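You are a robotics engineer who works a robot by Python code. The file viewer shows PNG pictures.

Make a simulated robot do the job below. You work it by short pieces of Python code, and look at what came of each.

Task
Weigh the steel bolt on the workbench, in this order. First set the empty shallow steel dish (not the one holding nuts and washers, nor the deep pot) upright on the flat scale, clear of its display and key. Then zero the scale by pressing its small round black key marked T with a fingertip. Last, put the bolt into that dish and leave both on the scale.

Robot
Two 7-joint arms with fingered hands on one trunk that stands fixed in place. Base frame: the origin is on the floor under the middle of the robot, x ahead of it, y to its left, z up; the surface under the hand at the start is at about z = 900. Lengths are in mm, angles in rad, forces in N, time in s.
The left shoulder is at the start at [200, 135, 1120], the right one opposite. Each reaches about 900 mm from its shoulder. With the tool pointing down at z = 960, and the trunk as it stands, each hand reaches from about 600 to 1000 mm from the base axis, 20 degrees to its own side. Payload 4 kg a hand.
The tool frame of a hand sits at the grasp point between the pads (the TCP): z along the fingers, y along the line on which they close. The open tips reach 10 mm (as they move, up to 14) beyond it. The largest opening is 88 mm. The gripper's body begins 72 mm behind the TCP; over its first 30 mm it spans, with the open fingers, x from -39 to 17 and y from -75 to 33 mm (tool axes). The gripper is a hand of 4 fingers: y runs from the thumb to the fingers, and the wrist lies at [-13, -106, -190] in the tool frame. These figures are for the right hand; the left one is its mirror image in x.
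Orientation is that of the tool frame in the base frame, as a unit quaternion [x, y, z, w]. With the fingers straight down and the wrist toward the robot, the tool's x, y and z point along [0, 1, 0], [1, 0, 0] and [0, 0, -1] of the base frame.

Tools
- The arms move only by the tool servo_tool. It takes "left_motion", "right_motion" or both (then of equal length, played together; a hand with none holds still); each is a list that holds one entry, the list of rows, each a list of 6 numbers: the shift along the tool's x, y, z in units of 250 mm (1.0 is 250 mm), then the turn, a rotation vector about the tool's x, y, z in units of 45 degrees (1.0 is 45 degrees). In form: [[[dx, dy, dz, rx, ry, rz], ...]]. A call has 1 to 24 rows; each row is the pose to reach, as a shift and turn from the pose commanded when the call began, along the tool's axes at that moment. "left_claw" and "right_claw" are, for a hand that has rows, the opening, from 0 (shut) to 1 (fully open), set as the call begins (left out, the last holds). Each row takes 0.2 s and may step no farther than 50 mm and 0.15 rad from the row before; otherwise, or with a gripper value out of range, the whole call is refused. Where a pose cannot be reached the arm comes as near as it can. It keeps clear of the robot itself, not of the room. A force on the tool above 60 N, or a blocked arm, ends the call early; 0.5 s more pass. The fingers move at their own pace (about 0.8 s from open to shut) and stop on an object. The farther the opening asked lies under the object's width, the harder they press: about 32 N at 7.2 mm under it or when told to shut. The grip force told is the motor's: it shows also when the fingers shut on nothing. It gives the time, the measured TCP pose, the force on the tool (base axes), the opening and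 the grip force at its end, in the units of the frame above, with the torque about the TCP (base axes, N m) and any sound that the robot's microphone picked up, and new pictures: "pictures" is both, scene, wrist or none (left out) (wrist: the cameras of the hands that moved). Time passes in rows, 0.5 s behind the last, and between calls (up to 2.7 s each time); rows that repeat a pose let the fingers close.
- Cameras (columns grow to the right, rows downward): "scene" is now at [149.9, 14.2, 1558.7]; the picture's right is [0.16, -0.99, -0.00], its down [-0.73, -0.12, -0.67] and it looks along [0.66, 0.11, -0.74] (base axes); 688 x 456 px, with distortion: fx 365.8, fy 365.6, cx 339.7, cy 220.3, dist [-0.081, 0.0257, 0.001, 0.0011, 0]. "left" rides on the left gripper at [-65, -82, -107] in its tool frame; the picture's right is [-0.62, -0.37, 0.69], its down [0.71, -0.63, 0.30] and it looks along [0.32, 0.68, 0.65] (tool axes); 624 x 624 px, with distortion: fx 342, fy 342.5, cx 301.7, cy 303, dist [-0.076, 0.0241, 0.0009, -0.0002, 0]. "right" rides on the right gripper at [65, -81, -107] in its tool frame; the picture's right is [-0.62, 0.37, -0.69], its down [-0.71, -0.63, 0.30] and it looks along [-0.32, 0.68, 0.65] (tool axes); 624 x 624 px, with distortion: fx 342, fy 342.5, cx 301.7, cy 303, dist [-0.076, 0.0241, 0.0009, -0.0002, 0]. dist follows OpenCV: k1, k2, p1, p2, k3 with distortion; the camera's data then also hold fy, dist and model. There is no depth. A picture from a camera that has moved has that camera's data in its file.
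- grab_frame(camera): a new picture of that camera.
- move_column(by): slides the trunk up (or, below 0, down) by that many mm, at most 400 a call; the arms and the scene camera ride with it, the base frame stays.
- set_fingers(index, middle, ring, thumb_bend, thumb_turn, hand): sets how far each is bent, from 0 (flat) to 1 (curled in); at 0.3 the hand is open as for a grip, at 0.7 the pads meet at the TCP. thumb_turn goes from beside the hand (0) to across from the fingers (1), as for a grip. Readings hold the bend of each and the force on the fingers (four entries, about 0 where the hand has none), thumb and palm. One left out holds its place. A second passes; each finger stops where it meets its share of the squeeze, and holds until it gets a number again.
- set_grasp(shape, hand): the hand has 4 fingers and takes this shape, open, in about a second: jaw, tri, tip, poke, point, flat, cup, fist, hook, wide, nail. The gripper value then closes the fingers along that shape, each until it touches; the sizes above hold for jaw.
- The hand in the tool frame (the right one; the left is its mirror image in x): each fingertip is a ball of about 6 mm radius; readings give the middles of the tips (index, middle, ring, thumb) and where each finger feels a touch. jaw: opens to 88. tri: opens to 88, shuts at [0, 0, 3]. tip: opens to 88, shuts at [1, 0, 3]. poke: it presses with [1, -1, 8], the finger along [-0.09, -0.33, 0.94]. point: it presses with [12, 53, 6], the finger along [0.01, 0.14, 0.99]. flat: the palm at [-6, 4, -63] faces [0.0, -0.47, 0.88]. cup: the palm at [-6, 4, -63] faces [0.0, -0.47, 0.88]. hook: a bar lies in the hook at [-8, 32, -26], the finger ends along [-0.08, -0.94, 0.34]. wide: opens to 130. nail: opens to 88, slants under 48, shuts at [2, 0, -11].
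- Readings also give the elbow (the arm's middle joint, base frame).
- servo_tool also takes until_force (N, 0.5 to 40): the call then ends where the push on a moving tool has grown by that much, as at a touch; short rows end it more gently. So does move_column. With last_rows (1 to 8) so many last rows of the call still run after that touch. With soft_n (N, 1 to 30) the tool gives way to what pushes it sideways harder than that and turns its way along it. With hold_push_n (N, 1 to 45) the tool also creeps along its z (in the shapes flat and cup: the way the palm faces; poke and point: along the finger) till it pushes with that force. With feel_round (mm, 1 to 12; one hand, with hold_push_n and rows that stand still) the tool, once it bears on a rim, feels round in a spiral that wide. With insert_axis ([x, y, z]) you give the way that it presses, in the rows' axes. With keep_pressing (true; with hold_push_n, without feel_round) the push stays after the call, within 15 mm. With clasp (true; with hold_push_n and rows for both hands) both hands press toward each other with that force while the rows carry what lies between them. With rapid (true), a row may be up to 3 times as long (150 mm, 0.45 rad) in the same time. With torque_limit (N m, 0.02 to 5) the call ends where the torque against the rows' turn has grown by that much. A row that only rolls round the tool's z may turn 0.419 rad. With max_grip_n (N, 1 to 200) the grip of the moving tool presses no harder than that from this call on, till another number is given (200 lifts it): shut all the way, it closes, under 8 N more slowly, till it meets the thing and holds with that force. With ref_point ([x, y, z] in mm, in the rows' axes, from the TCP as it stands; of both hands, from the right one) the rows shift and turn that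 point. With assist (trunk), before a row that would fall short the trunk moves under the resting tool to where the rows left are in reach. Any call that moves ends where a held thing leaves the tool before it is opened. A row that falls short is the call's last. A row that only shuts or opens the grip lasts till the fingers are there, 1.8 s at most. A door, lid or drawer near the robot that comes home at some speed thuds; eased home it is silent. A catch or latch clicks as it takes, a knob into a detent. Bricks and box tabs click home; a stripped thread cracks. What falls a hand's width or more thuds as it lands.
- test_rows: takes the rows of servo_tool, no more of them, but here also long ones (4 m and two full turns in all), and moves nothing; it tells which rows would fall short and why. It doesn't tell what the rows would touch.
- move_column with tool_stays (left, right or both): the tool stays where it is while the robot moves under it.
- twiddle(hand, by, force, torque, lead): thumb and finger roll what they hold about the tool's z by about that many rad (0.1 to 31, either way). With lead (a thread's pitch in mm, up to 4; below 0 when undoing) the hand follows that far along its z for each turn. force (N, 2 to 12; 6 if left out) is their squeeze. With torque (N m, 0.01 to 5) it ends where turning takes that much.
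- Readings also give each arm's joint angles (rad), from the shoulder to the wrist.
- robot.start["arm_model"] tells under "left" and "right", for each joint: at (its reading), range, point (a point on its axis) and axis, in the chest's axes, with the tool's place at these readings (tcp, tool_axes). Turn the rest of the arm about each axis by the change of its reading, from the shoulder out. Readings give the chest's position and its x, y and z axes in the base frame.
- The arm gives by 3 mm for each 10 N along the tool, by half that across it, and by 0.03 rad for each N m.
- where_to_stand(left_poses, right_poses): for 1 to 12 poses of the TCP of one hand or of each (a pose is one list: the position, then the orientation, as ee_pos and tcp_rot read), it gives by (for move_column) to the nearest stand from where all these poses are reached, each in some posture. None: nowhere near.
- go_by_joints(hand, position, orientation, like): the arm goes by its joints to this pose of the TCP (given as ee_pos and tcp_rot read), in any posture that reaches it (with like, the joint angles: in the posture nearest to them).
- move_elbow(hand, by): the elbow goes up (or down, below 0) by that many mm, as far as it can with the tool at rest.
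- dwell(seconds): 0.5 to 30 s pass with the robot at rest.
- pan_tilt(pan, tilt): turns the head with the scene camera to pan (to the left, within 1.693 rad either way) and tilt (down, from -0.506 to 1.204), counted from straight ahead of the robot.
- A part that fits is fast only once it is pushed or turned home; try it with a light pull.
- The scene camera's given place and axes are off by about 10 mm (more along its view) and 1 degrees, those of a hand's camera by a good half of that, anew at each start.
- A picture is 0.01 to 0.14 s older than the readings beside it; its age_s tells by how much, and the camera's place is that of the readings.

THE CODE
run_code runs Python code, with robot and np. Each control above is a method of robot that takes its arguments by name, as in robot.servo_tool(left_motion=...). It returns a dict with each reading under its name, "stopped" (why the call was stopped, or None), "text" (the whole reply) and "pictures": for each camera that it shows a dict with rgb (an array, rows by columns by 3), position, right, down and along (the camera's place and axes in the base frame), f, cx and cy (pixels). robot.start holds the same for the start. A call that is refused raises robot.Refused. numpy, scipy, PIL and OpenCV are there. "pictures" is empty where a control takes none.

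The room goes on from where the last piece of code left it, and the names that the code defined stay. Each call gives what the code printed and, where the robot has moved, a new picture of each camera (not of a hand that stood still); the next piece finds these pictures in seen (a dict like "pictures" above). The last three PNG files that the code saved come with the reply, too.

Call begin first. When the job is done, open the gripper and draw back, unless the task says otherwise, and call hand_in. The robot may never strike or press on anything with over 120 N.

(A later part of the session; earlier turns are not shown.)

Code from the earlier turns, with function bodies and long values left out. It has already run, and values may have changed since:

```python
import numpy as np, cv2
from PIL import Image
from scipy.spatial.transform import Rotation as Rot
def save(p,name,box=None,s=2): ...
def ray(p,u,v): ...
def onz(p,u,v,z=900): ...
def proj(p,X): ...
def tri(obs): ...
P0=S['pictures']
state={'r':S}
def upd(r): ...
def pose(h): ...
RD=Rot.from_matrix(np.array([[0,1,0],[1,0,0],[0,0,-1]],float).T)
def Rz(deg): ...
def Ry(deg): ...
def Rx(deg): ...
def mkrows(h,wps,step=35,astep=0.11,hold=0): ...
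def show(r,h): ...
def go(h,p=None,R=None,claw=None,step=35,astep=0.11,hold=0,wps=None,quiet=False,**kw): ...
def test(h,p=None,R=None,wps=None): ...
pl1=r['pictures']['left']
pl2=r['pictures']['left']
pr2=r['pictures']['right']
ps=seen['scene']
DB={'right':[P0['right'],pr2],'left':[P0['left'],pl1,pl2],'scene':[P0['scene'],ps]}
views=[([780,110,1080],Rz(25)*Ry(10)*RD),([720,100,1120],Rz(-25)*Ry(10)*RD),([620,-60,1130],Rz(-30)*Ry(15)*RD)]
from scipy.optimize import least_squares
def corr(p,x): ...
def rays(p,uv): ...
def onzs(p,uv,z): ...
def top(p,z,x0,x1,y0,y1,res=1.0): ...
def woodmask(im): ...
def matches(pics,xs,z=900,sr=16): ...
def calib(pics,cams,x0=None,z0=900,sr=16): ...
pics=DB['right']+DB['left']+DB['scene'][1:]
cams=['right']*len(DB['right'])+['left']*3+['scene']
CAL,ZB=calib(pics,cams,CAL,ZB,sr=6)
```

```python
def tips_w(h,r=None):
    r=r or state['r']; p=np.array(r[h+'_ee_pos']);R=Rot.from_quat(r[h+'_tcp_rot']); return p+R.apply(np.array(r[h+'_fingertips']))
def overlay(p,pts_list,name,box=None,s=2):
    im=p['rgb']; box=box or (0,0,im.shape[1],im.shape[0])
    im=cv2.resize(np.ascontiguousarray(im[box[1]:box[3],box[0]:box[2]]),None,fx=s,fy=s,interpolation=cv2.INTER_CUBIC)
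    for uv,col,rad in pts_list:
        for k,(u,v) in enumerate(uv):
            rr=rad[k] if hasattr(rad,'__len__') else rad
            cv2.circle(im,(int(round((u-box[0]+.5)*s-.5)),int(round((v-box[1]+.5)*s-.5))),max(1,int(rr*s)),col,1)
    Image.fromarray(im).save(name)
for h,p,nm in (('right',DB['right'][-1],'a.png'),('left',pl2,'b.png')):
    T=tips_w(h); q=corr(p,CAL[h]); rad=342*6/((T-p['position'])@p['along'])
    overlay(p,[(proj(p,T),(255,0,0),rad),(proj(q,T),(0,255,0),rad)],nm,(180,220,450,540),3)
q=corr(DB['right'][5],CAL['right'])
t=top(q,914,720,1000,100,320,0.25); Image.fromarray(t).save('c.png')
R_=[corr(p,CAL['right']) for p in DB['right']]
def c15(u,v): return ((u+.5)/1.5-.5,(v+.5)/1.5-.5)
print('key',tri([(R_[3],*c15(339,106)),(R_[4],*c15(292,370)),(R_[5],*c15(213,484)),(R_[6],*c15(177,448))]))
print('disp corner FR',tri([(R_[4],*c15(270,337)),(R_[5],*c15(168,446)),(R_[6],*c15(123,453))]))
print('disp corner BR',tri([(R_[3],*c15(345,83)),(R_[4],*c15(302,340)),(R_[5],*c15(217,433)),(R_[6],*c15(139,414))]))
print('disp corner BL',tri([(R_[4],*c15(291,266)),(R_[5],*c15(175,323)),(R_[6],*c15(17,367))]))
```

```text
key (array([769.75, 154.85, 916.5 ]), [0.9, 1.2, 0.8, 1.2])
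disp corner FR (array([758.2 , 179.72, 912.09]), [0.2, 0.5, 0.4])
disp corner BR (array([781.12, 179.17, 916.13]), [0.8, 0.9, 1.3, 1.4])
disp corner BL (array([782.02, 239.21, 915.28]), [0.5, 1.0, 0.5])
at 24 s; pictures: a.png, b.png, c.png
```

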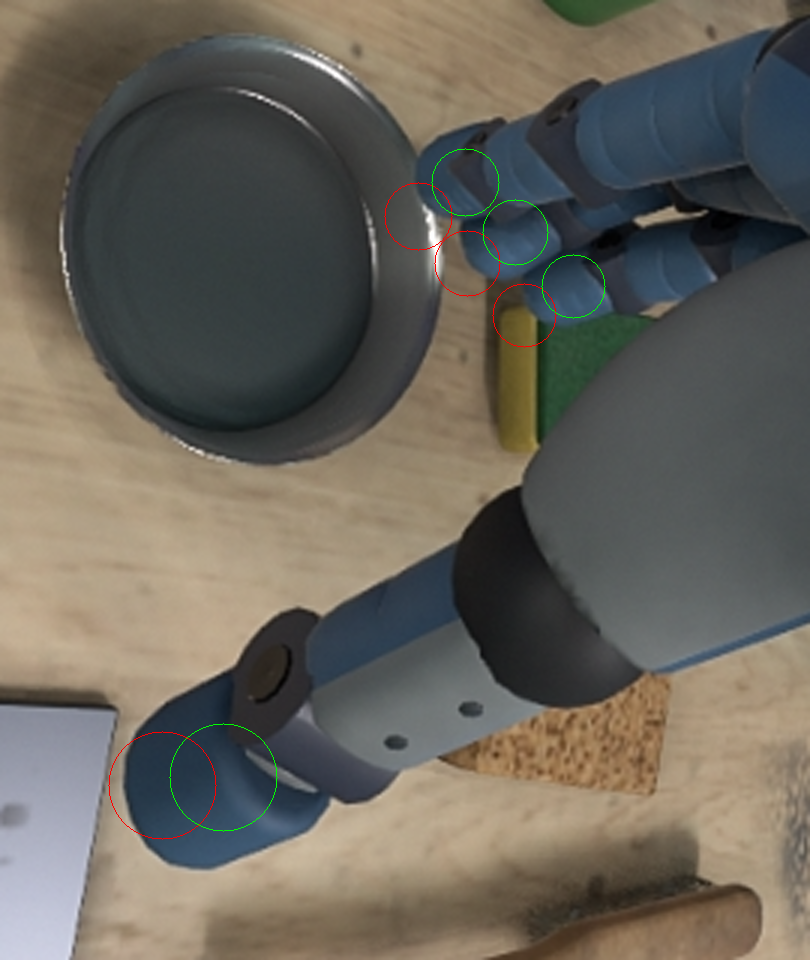

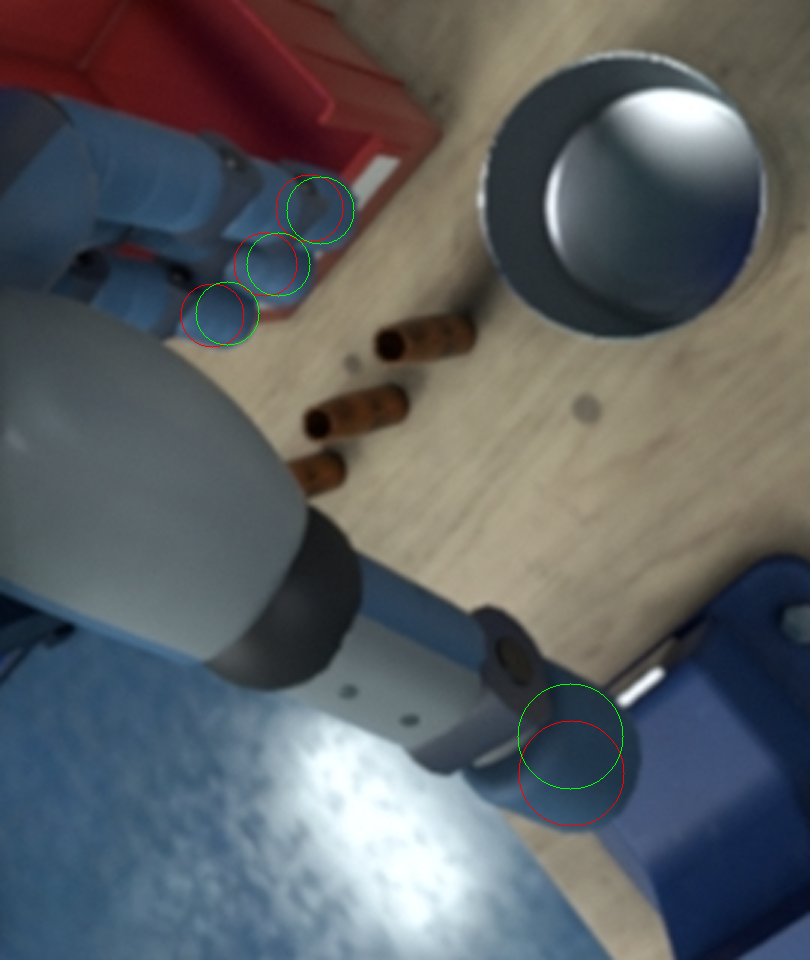

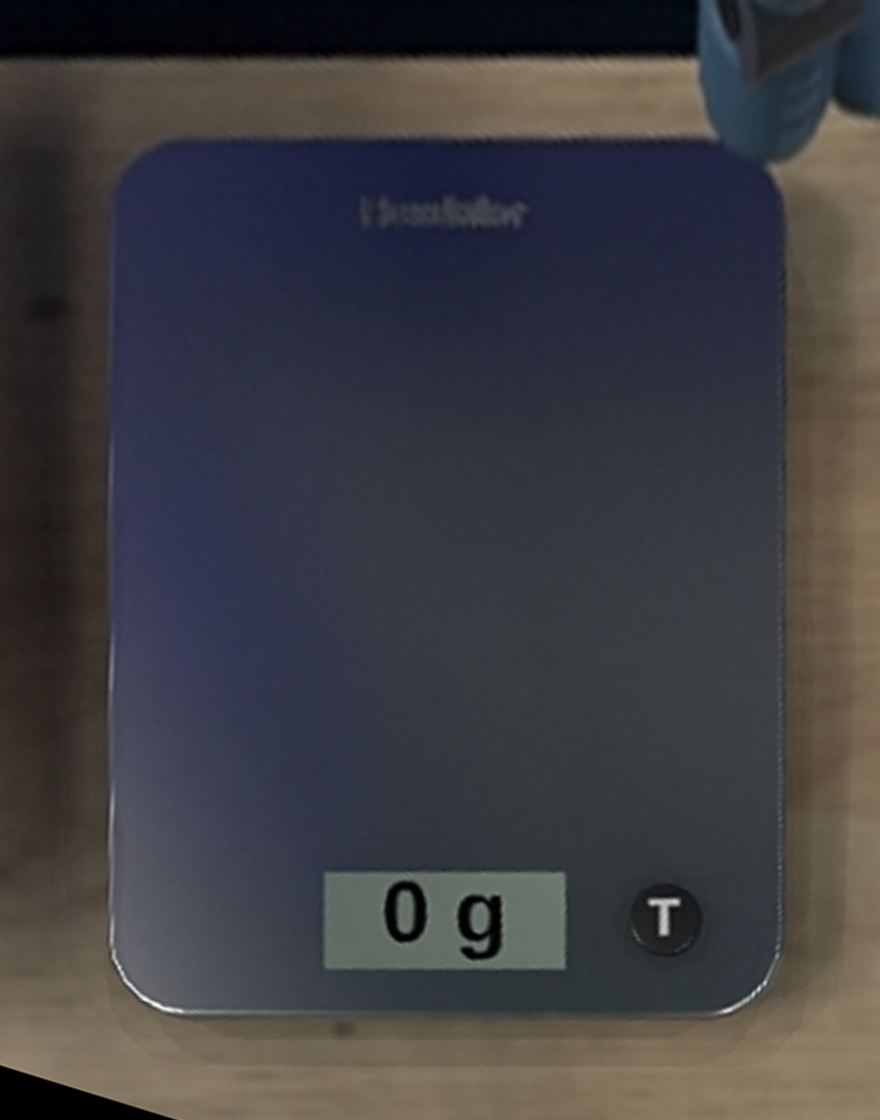

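```python
def calib2(pics,cams,x0,z0,sr=6,zs=0.05):
    names=sorted(set(cams)); M=matches(pics,[x0[c] for c in cams],z0,sr)
    prs=sorted(set((int(a),int(b)) for a,b in M[:,:2]))
    def res(v,prior=True):
        X={n:v[6*k:6+6*k] for k,n in enumerate(names)}; Q=[corr(p,X[c]) for p,c in zip(pics,cams)]; o=[]
        for i,j in prs:
            m=M[(M[:,0]==i)&(M[:,1]==j)]
            o.append((onzs(Q[i],m[:,2:4],z0)-onzs(Q[j],m[:,4:6],z0))[:,:2].ravel())
        if prior:
            for n in names: o.append(X[n]/np.array([5,5,5,.6,.6,.6])*1.0)
        return np.concatenate(o)
    s=least_squares(res,np.concatenate([x0[n] for n in names]),loss='soft_l1',f_scale=0.7)
    X={n:s.x[6*k:6+6*k] for k,n in enumerate(names)}; print(len(M),np.median(np.abs(res(s.x,False))),X); return X
CAL=calib2(pics,cams,CAL,900,sr=8)
R_=[corr(p,CAL['right']) for p in DB['right']]
print('key',tri([(R_[3],*c15(339,106)),(R_[4],*c15(292,370)),(R_[5],*c15(213,484)),(R_[6],*c15(177,448))]))
print('disp corner BR',tri([(R_[3],*c15(345,83)),(R_[4],*c15(302,340)),(R_[5],*c15(217,433)),(R_[6],*c15(139,414))]))
def c2(u,v): return ((u+.5)/2-.5,(v+.5)/2-.5)
rim={2:[(167,305),(262,209),(398,335),(295,433),(200,232),(350,243),(370,402),(205,395)],
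     3:[(212,500),(322,377),(448,505),(333,633),(245,413),(412,413),(413,597),(250,597)],
     7:[(301,450),(390,347),(405,561),(330,375),(455,378),(463,535),(330,527)]}
def circ(c,r,n=200):
    a=np.linspace(0,2*np.pi,n,endpoint=False); return np.stack([c[0]+r*np.cos(a),c[1]+r*np.sin(a),np.full(n,c[2])],1)
def fitc(obs,v0):
    def f(v): return np.concatenate([np.linalg.norm(onzs(q,uv,v[2])[:,:2]-v[:2],axis=1)-v[3] for q,uv in obs])
    s=least_squares(f,v0,loss='soft_l1'); print(s.x,np.abs(f(s.x)).mean()); return s.x
obs=[(R_[k],[c15(*x) for x in v]) for k,v in rim.items()]+[(R_[0],[c2(*x) for x in [(84,645),(368,660),(220,523),(225,780)]])]
RIM=fitc(obs,[695,-135,930,74])
flo={2:[(186,320),(265,245),(369,340),(290,421)],3:[(221,505),(312,407),(409,505),(318,610)],7:[(308,450),(380,373),(456,460),(388,545)]}
FLO=fitc([(R_[k],[c15(*x) for x in v]) for k,v in flo.items()],[695,-135,902,60])
for k,nm,box in ((3,'a.png',(120,230,320,440)),(2,'b.png',(90,120,290,310))):
    overlay(R_[k],[(proj(R_[k],circ(RIM,RIM[3],60)),(255,0,0),0.3),(proj(R_[k],circ(FLO,FLO[3],60)),(0,255,0),0.3)],nm,box,4)
p=DB['right'][-1];T=tips_w('right'); q=R_[-1]; rad=342*6/((T-p['position'])@p['along'])
overlay(p,[(proj(q,T),(0,255,0),rad)],'c.png',(180,220,450,540),3)
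```

```text
2646 0.5959989993756949 {'left': array([ -0.98,  -1.32, -10.49,   0.12,  -0.31,   0.41]), 'right': array([-6.21,  4.83,  5.59, -0.07,  0.31,  0.27]), 'scene': array([ -3.97,  -0.4 , -18.6 ,   0.45,   1.42,  -0.22])}
key (array([769.69, 154.47, 920.06]), [0.9, 1.3, 0.8, 1.1])
disp corner BR (array([781.01, 178.76, 919.72]), [0.9, 1.0, 1.3, 1.4])
[ 694.42 -139.77  942.45   74.05] 0.9068639259864079
[ 694.83 -140.2   914.23   62.69] 0.8680979590241004
at 24 s; pictures: a.png, b.png, c.png
```

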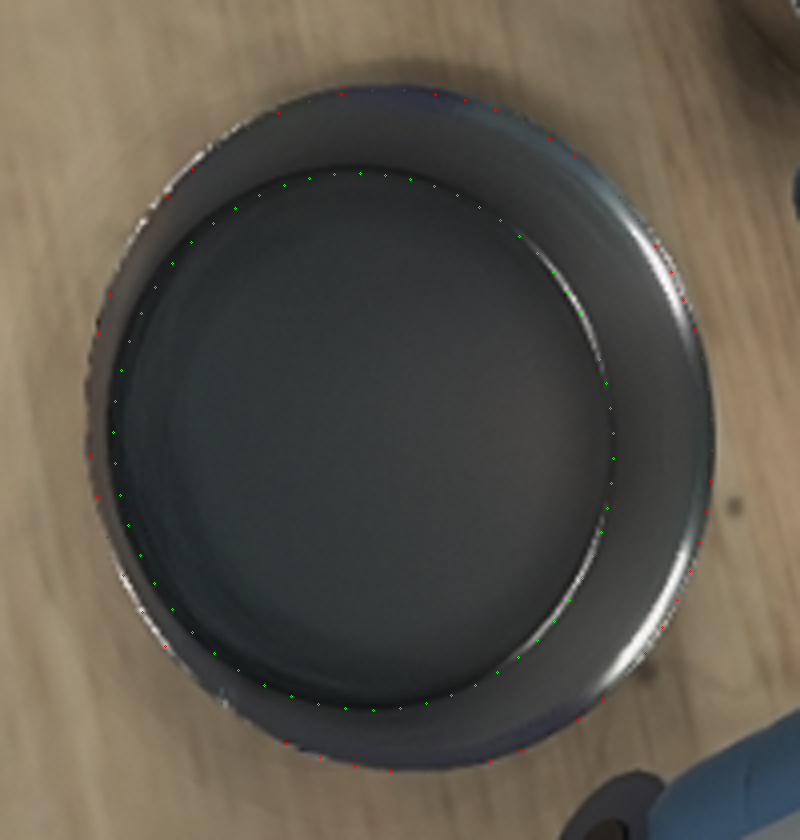

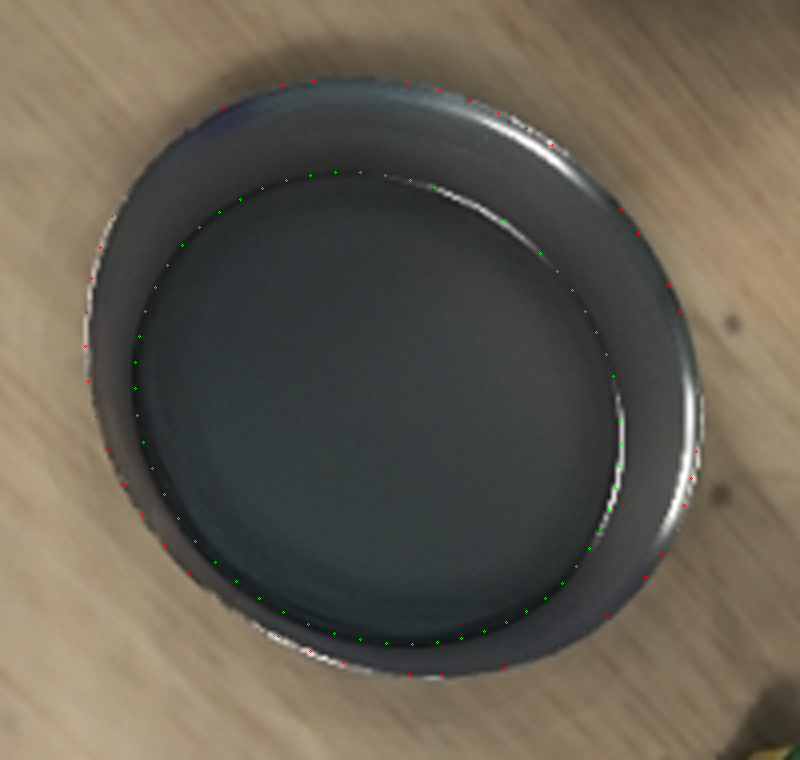

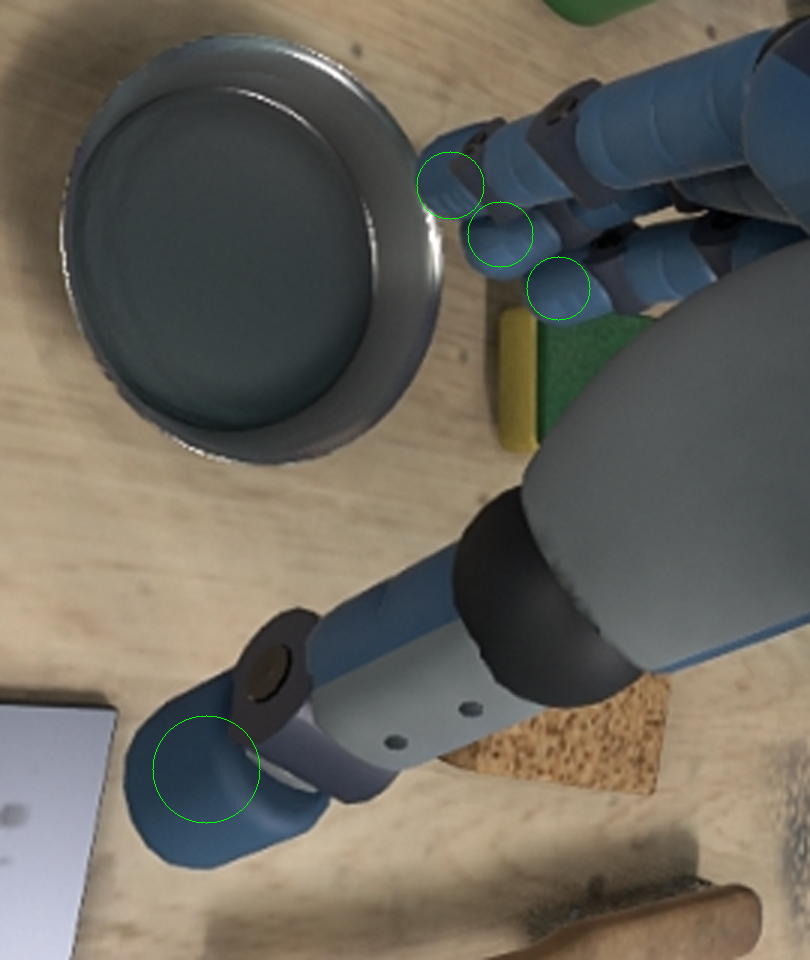

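```python
DC=np.array([694.5,-140.]); SC=np.array([874.,208.])
def grasp_pose(c,yaw,z,tilt=22,rad=67.5,xoff=0):
    R=Rz(yaw)*Ry(-tilt)*RD; d=Rz(yaw).apply([1,0,0])
    p=np.array([c[0],c[1],z])-d*rad+R.apply([xoff,0,0]); return p,R
for yaw in (0,10,25):
    p,R=grasp_pose(DC,0,926); p2,R2=grasp_pose(SC,yaw,946)
    print(yaw,robot.where_to_stand(right_poses=[list(p)+list(R.as_quat()),list(p2)+list(R2.as_quat())])['text'])
p,R=grasp_pose(DC,0,926)
test('right',wps=[(p+[0,0,100],R),(p,R),(p+[0,0,60],R),(grasp_pose(SC,10,1000)),grasp_pose(SC,10,946)])
r=go('right',[620,-60,1100],Rz(-45)*RD,claw=0,hold=3,max_grip_n=10,pictures='both'); print(r['right_fingertips'],r['right_bend'])
save(r['pictures']['right'],'a.png',(150,200,520,560),3)
save(r['pictures']['scene'],'b.png',(340,120,480,260),7)
```

```text
0 by: 100.0
10 by: 100.0
25 by: 100.0
right hand would fall short: row 5, 6, 7, 8 (row 5: joint 4 at its end (1 is at the shoulder); short by 9.0 mm and 0.052 rad; another posture of the arm reaches the last pose; with assist the robot looks for a place from which the rows are in reach)
right fingertips at the last pose, as now bent (base frame): [[852.0, 208.0, 963.0], [856.0, 195.0, 962.0], [857.0, 181.0, 965.0], [762.0, 188.0, 927.0]]
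t 25.6 stopped None | right pos [617.3, -59.8, 1099.9] rot [0.926, 0.378, -0.001, 0.0] F [-0.3, 0.6, 0.0] open 40.3 grip 0.0 ff [0.0, 0.1, 0.0, 0.1, 0.1, 0.0]
[[4.6, 24.8, 2.6], [-8.8, 24.2, 3.2], [-23.1, 24.3, -0.7], [0.2, -26.7, 2.0]] [0.53, 0.53, 0.53, 0.51, 1.0]
at 26 s; pictures: scene, right, a.png, b.png
```

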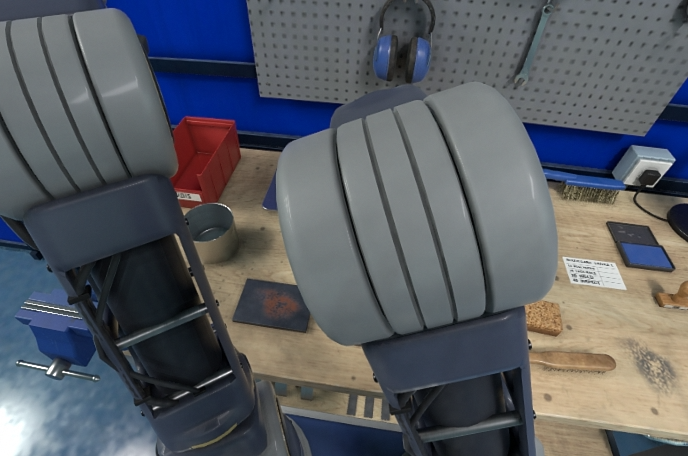

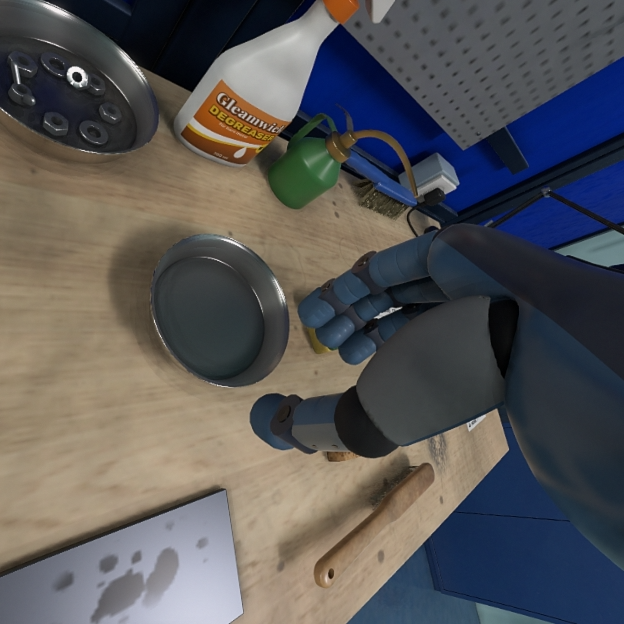

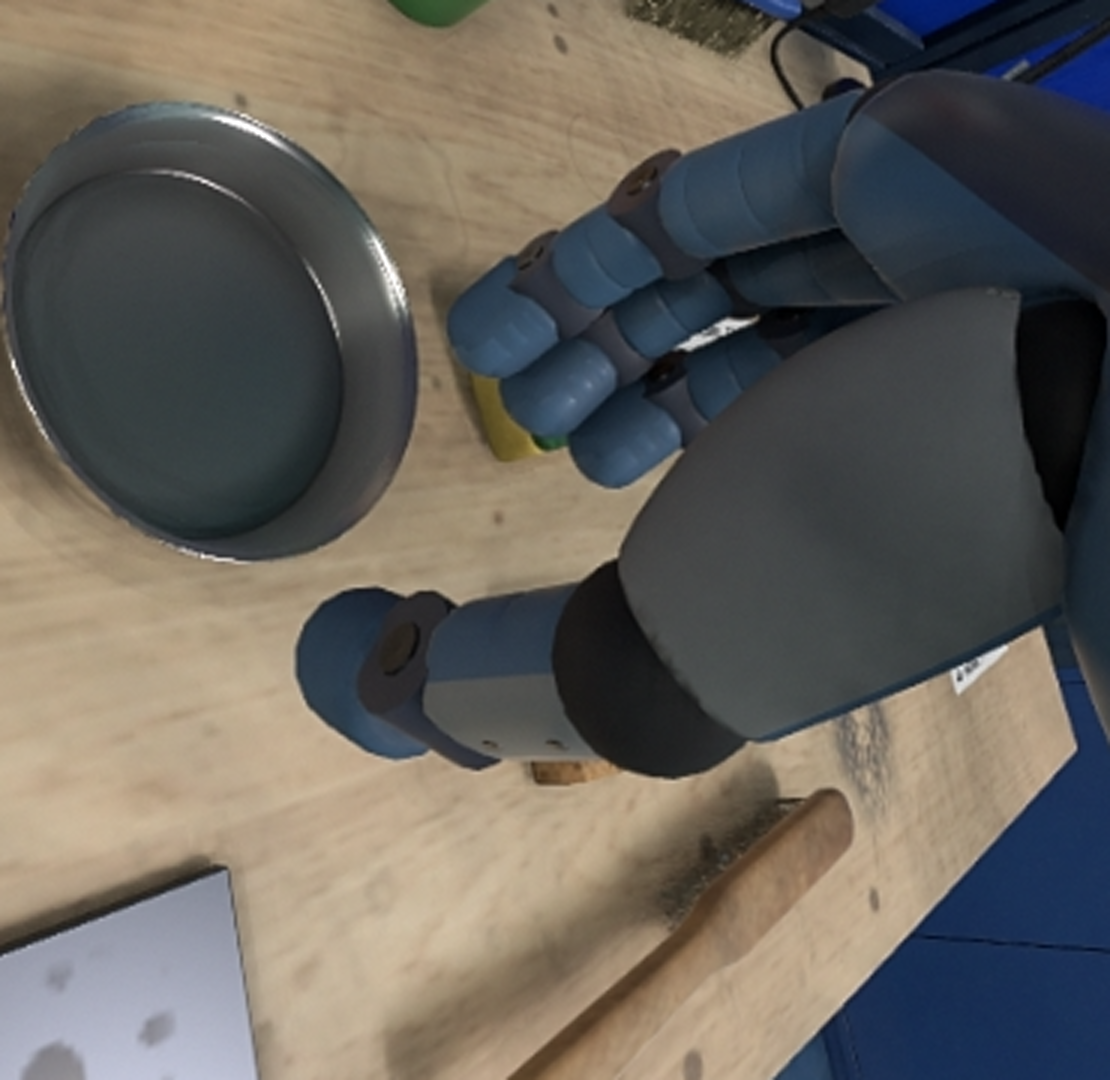

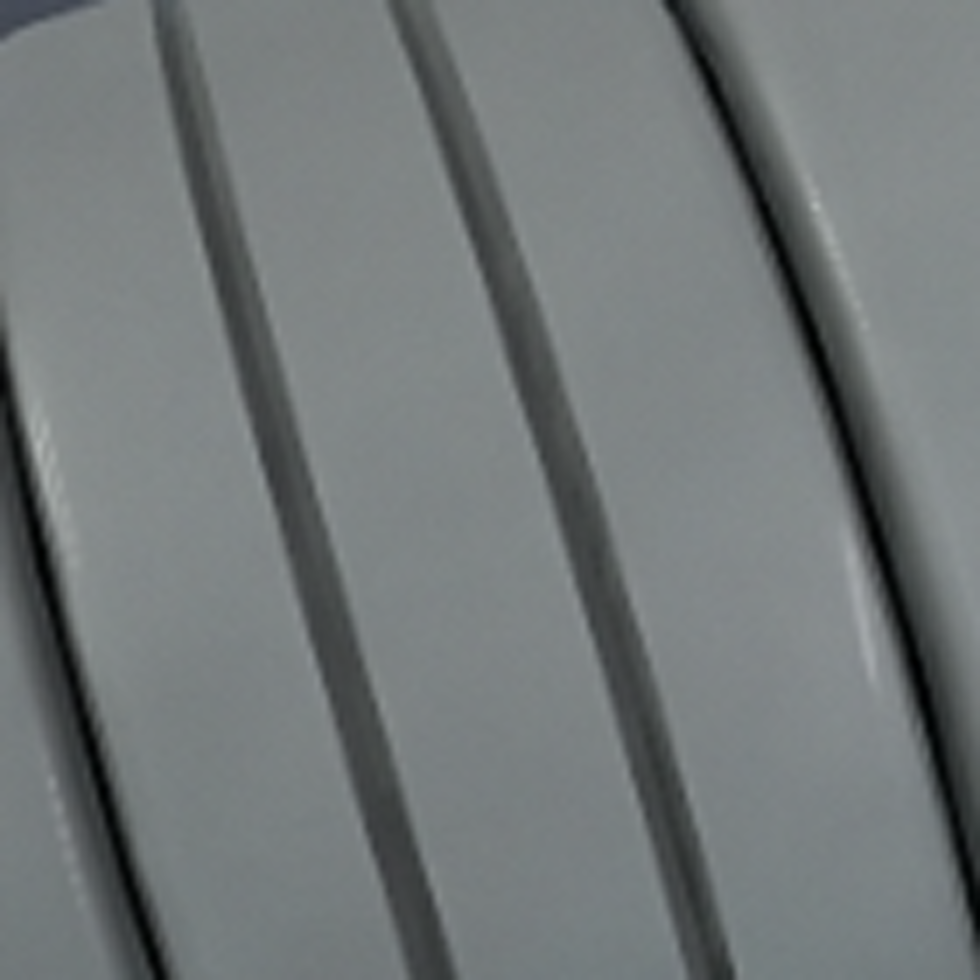

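```python
r=upd(robot.move_column(by=130)); show(r,'right'); print(r['right_fingertips'],r['right_bend'],r['left_ee_pos'],r['chest position'])
g=robot.grab_frame(camera='right'); save(g['pictures']['right'],'a.png',(150,200,520,560),3)
p,R=grasp_pose(DC,0,926)
t=test('right',wps=[(p+[0,0,100],R),(p,R),(p+[0,0,60],R),(grasp_pose(SC,10,1000)),grasp_pose(SC,10,946)])
if 'every row is in reach' in t['text']:
    r=go('right',p+[0,0,100],R,claw=26/88,hold=3,max_grip_n=200,pictures='wrist'); print(r['right_fingertips'],r['right_bend'])
```

```text
t 28.9 stopped None | right pos [619.0, -58.5, 1229.1] rot [0.926, 0.378, -0.001, 0.0] F [0.1, 0.4, 0.4] open 0.1 grip 9.9 ff [0.0, 0.1, 0.0, 0.0, 0.0, 0.1]
[[5.4, 2.4, 2.5], [-9.0, 1.4, 2.6], [-23.4, 3.2, 0.4], [-1.5, -4.3, 3.0]] [0.7, 0.71, 0.71, 0.71, 1.0] [561.1, 380.3, 1380.3] [202.5, 0.7, 1249.0]
every row is in reach
right fingertips at the last pose, as now bent (base frame): [[808.0, 202.0, 945.0], [810.0, 188.0, 945.0], [813.0, 174.0, 948.0], [803.0, 195.0, 944.0]]
t 32.7 stopped None | right pos [627.2, -142.8, 1027.6] rot [0.694, 0.695, 0.136, 0.133] F [-0.8, -0.2, 0.0] open 24.1 grip 0.0 ff [0.1, 0.1, 0.1, 0.0, 0.0, 0.0]
[[4.6, 19.3, 4.6], [-8.6, 19.6, 2.6], [-23.7, 19.3, 0.4], [0.3, -19.9, 4.2]] [0.58, 0.58, 0.59, 0.59, 1.0]
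at 33 s; pictures: scene, right, left, a.png
```

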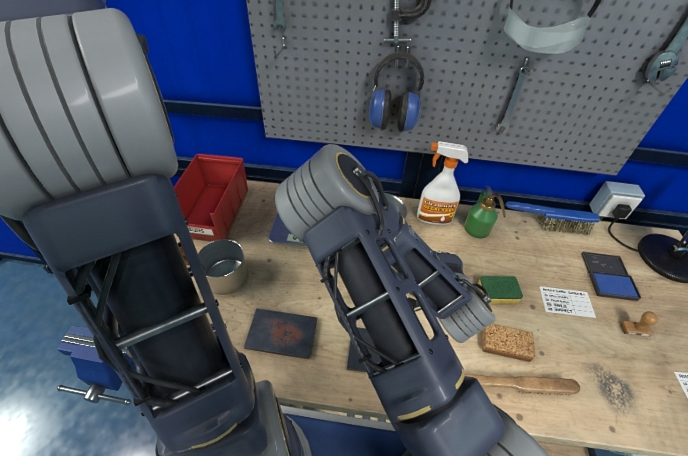

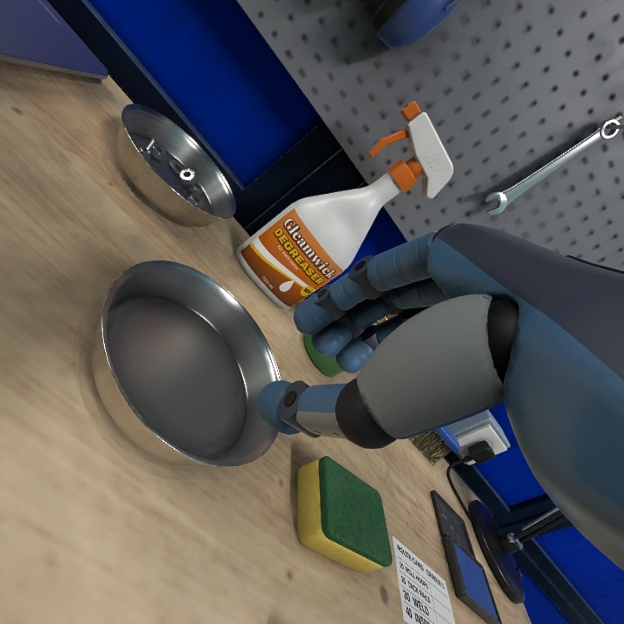

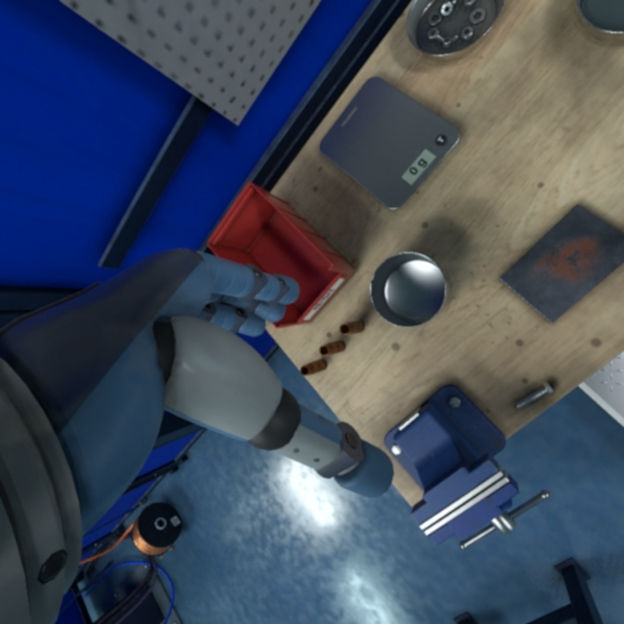

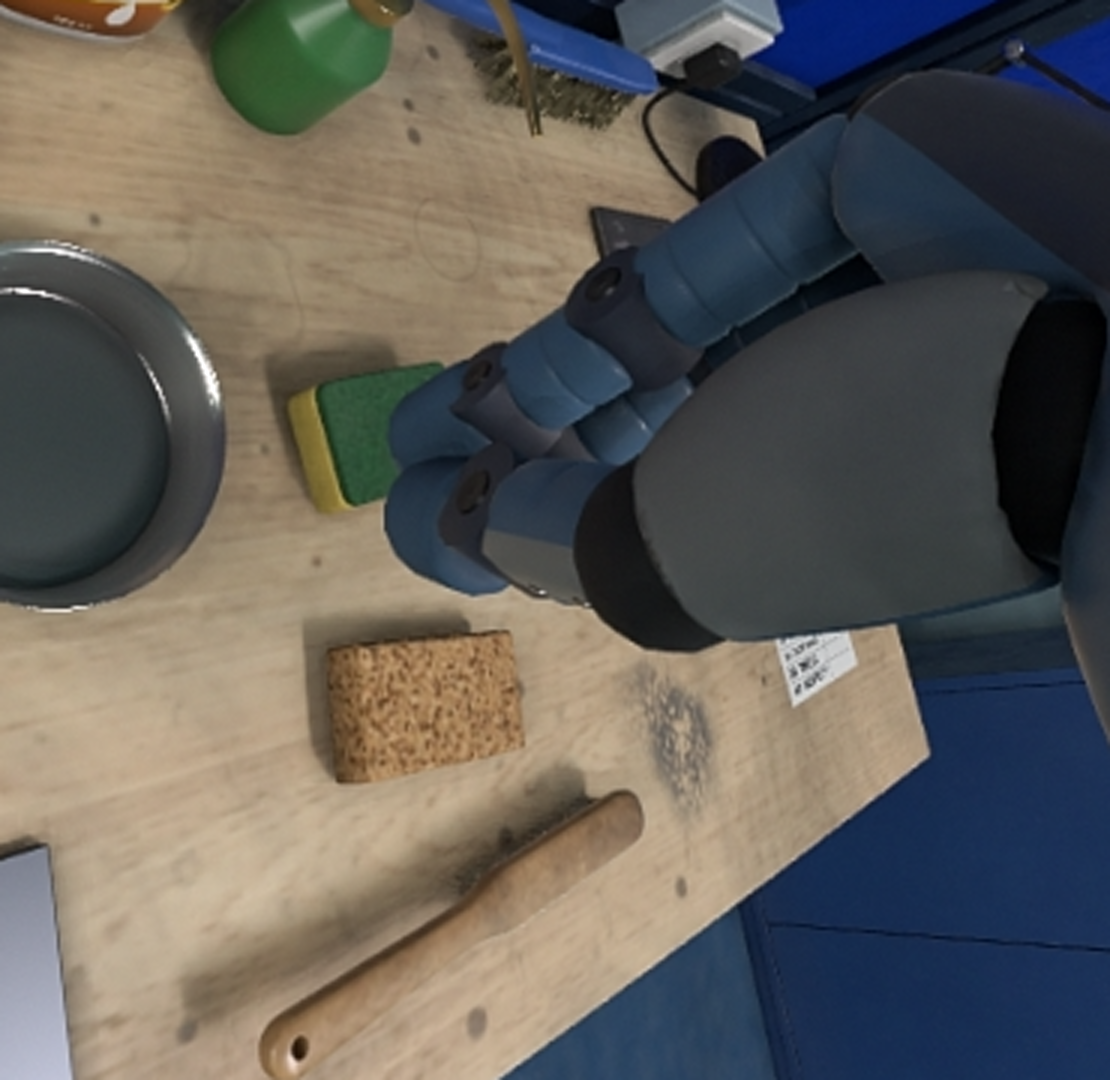

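```python
print(state['r']['right_elbow'],state['r']['right_joint angles'])
q=corr(seen['right'],CAL['right'])
overlay(q,[(proj(q,circ(RIM,RIM[3],60)),(255,0,0),0.3),(proj(q,circ(FLO,FLO[3],60)),(0,255,0),0.3)],'a.png',(70,240,310,490),4)
pg,Rg=grasp_pose(DC,0,926,xoff=4); zt=Rg.apply([0,0,1])
r=go('right',pg-zt*35,Rg,step=20,hold=2,pictures='wrist')
q=corr(r['pictures']['right'],CAL['right'])
overlay(q,[(proj(q,circ(RIM,RIM[3],60)),(255,0,0),0.3),(proj(q,circ(FLO,FLO[3],60)),(0,255,0),0.3)],'b.png',(70,160,430,540),3)
print(pg-zt*35)
```

```text
[461.9, 71.7, 1388.2] [-0.761, 1.108, -0.901, 2.555, -0.222, -1.333, 0.841]
t 34.1 stopped None | right pos [612.6, -134.4, 956.7] rot [0.693, 0.696, 0.133, 0.136] F [-0.2, -0.3, 0.4] open 24.1 grip 0.0 ff [0.0, 0.0, 0.0, 0.0, 0.1, 0.0]
[ 613.89 -136.    958.45]
at 34 s; pictures: scene, right, a.png, b.png
```

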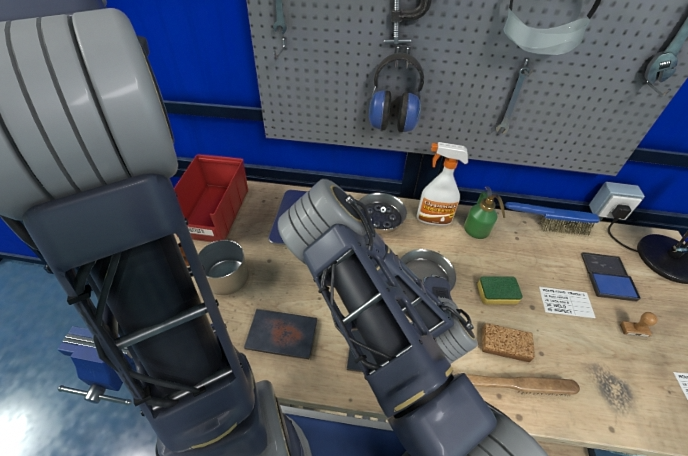

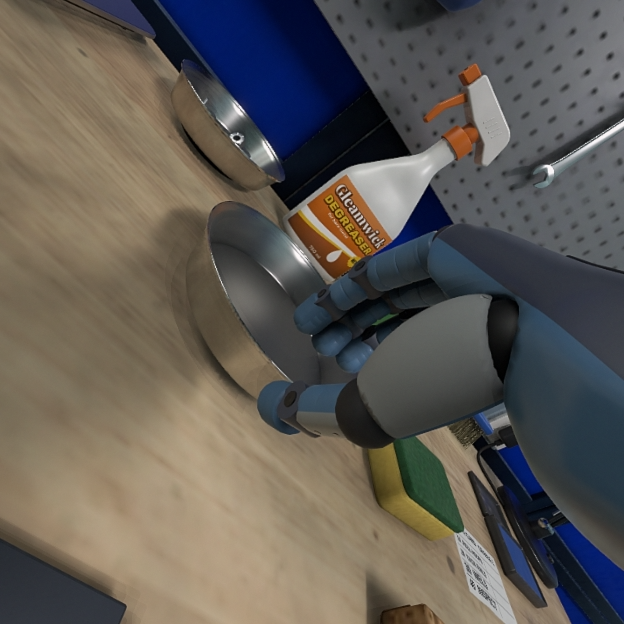

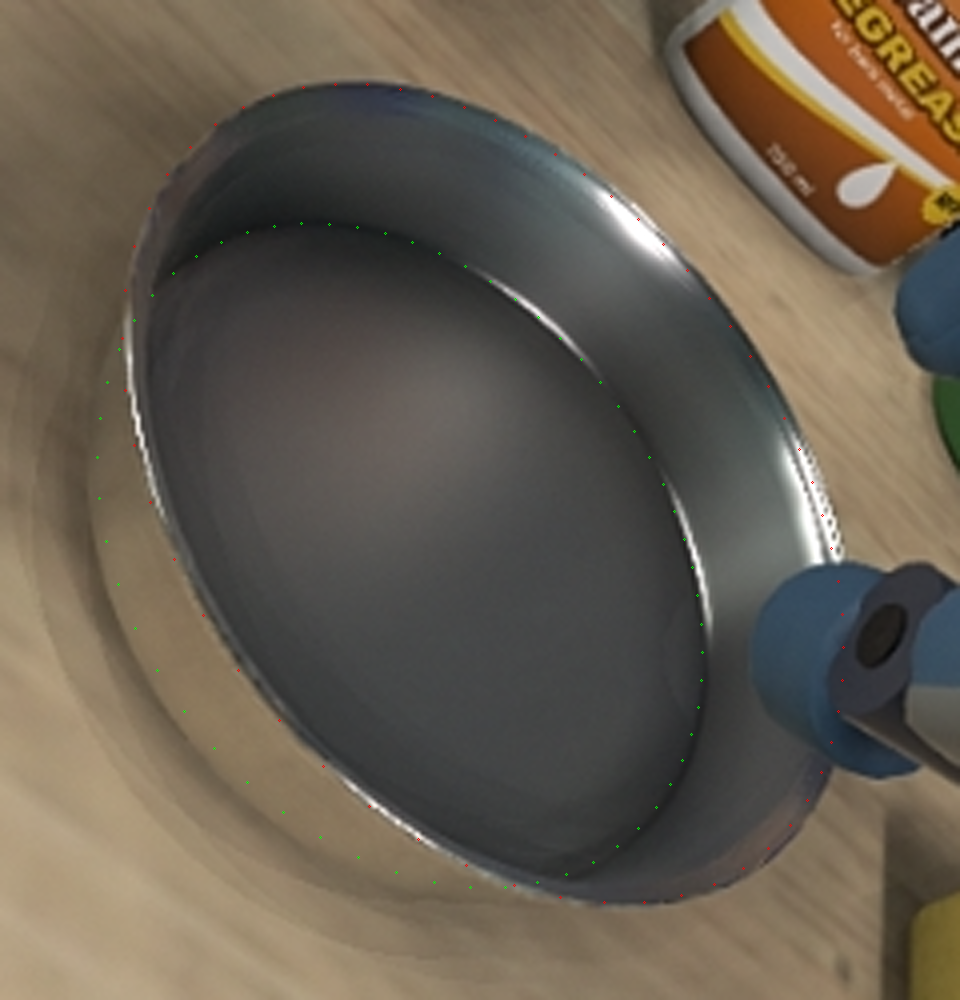

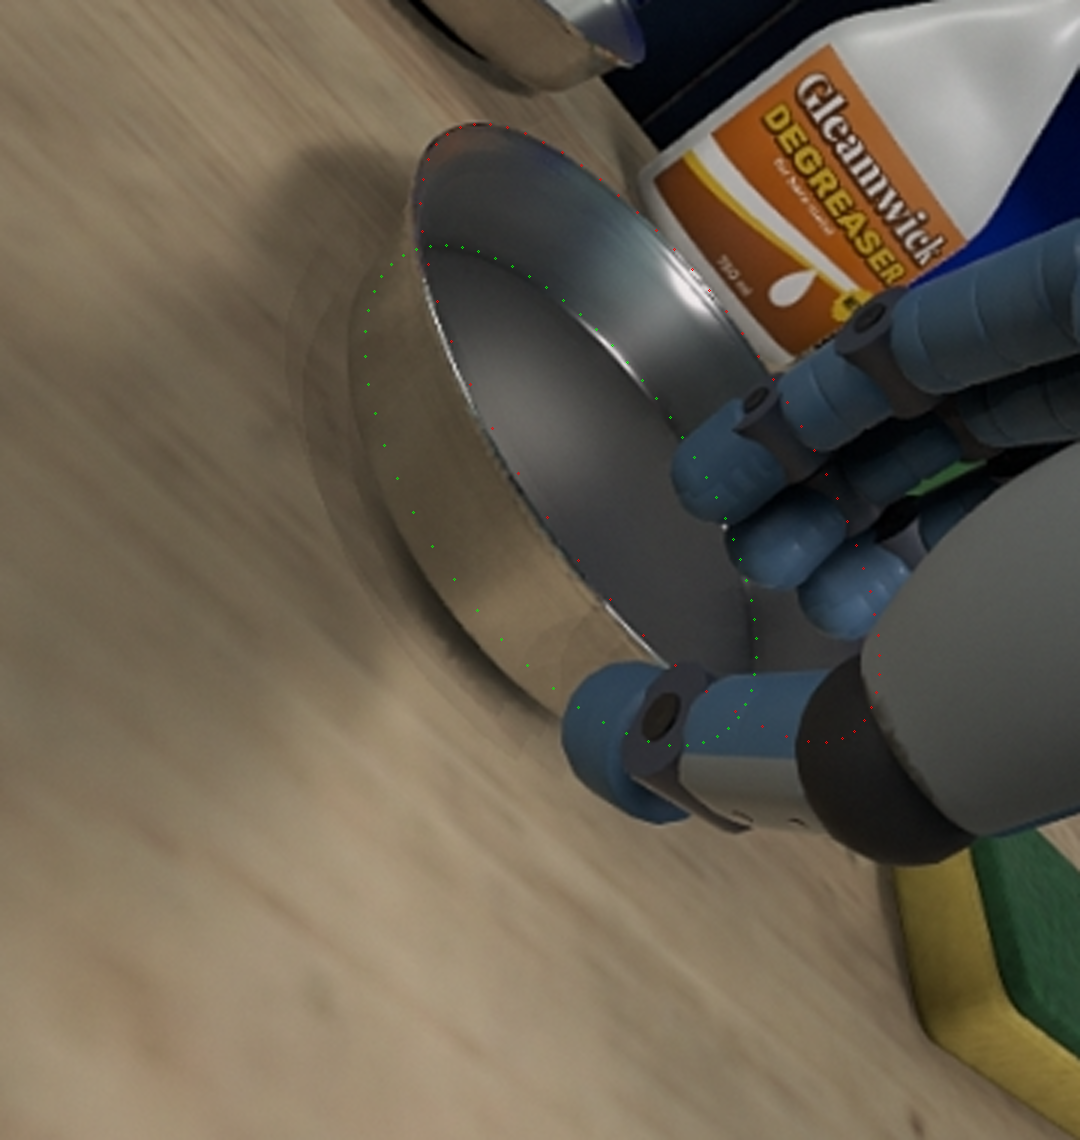

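```python
r=go('right',pg-zt*70,Rg,step=20); print(r['right_elbow'],r['right_joint angles'])
r=upd(robot.move_elbow(hand='right',by=120)); show(r,'right'); print(r['right_elbow'],r['right_joint angles'],r['left_elbow'])
t=test('right',wps=[(pg,Rg),(pg+[0,0,70],Rg),(grasp_pose(SC,10,1000)),grasp_pose(SC,10,946)])
```

```text
t 35.0 stopped None | right pos [605.4, -136.6, 981.9] rot [0.693, 0.696, 0.133, 0.136] F [0.0, -0.8, -0.5] open 24.1 grip 0.0 ff [0.1, 0.1, 0.0, 0.1, 0.0, 0.0]
[472.8, 84.7, 1335.6] [-0.749, 1.25, -0.771, 2.56, -0.061, -1.438, 0.831]
t 36.3 stopped None | right pos [604.9, -136.2, 983.1] rot [0.695, 0.693, 0.134, 0.136] F [0.5, -0.3, 0.5] open 24.1 grip 0.0 ff [0.0, 0.0, 0.1, 0.0, 0.0, 0.0]
[512.3, -72.4, 1421.4] [-0.229, 0.976, -0.279, 2.56, -0.056, -1.407, 0.243] [292.5, 192.0, 1594.5]
every row is in reach
right fingertips at the last pose, as now bent (base frame): [[825.0, 206.0, 951.0], [827.0, 192.0, 952.0], [829.0, 178.0, 955.0], [790.0, 195.0, 937.0]]
at 36 s; pictures: scene, right
```

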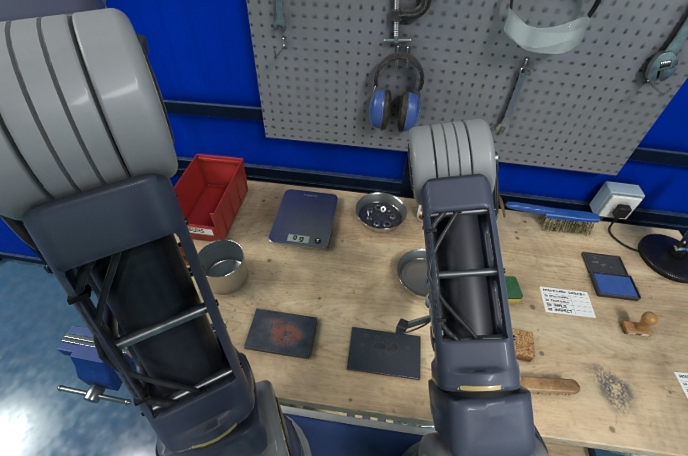

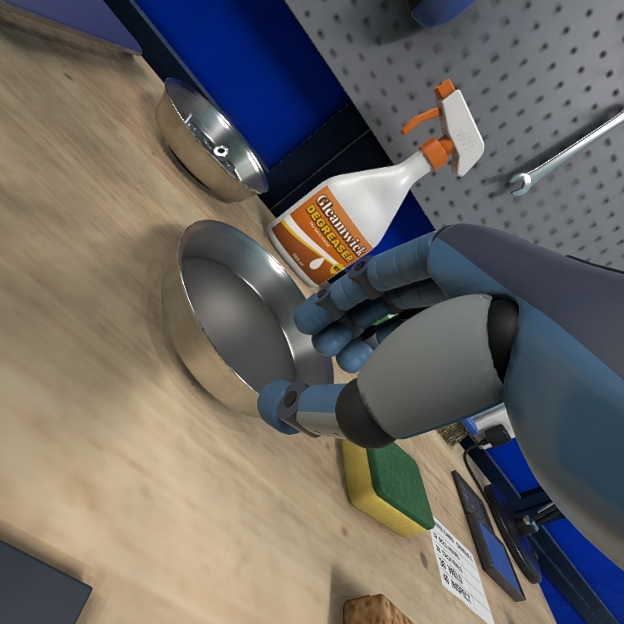

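```python
r=go('right',pg-zt*35,Rg,step=15,hold=1); print(pg-zt*35,r['right_elbow'],r['right_joint angles'])
r=go('right',pg-zt*28,Rg,step=15,hold=1); print(pg-zt*28)
if np.linalg.norm(np.array(r['right_ee_pos'])-(pg-zt*28))<3:
    r=go('right',pg,Rg,step=6,hold=1,until_force=4,pictures='wrist'); print(pg,r['right_elbow'],r['right_joint angles'])
    q=corr(r['pictures']['right'],CAL['right'])
    overlay(q,[(proj(q,circ(RIM,RIM[3],60)),(255,0,0),0.3)],'b.png',(120,130,450,500),3)
```

```text
t 37.0 stopped None | right pos [615.7, -136.5, 958.7] rot [0.695, 0.693, 0.136, 0.135] F [-0.7, 0.0, 0.1] open 24.1 grip 0.1 ff [0.0, 0.0, 0.0, 0.0, 0.0, 0.1]
[ 613.89 -136.    958.45] [524.8, -73.8, 1396.6] [-0.222, 1.052, -0.262, 2.496, -0.042, -1.417, 0.248]
t 37.6 stopped None | right pos [615.2, -134.3, 951.6] rot [0.691, 0.697, 0.136, 0.132] F [1.1, 0.0, 0.3] open 24.1 grip 0.0 ff [0.1, 0.1, 0.0, 0.1, 0.1, 0.0]
[ 616.51 -136.    951.96]
t 39.1 stopped None | right pos [627.1, -138.1, 926.0] rot [0.695, 0.693, 0.134, 0.134] F [-0.2, 0.1, -0.2] open 24.1 grip 0.0 ff [0.0, 0.0, 0.0, 0.0, 0.0, 0.0]
[ 627. -136.  926.] [537.8, -71.8, 1365.9] [-0.208, 1.147, -0.243, 2.402, -0.024, -1.417, 0.248]
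at 39 s; pictures: scene, right, b.png
```

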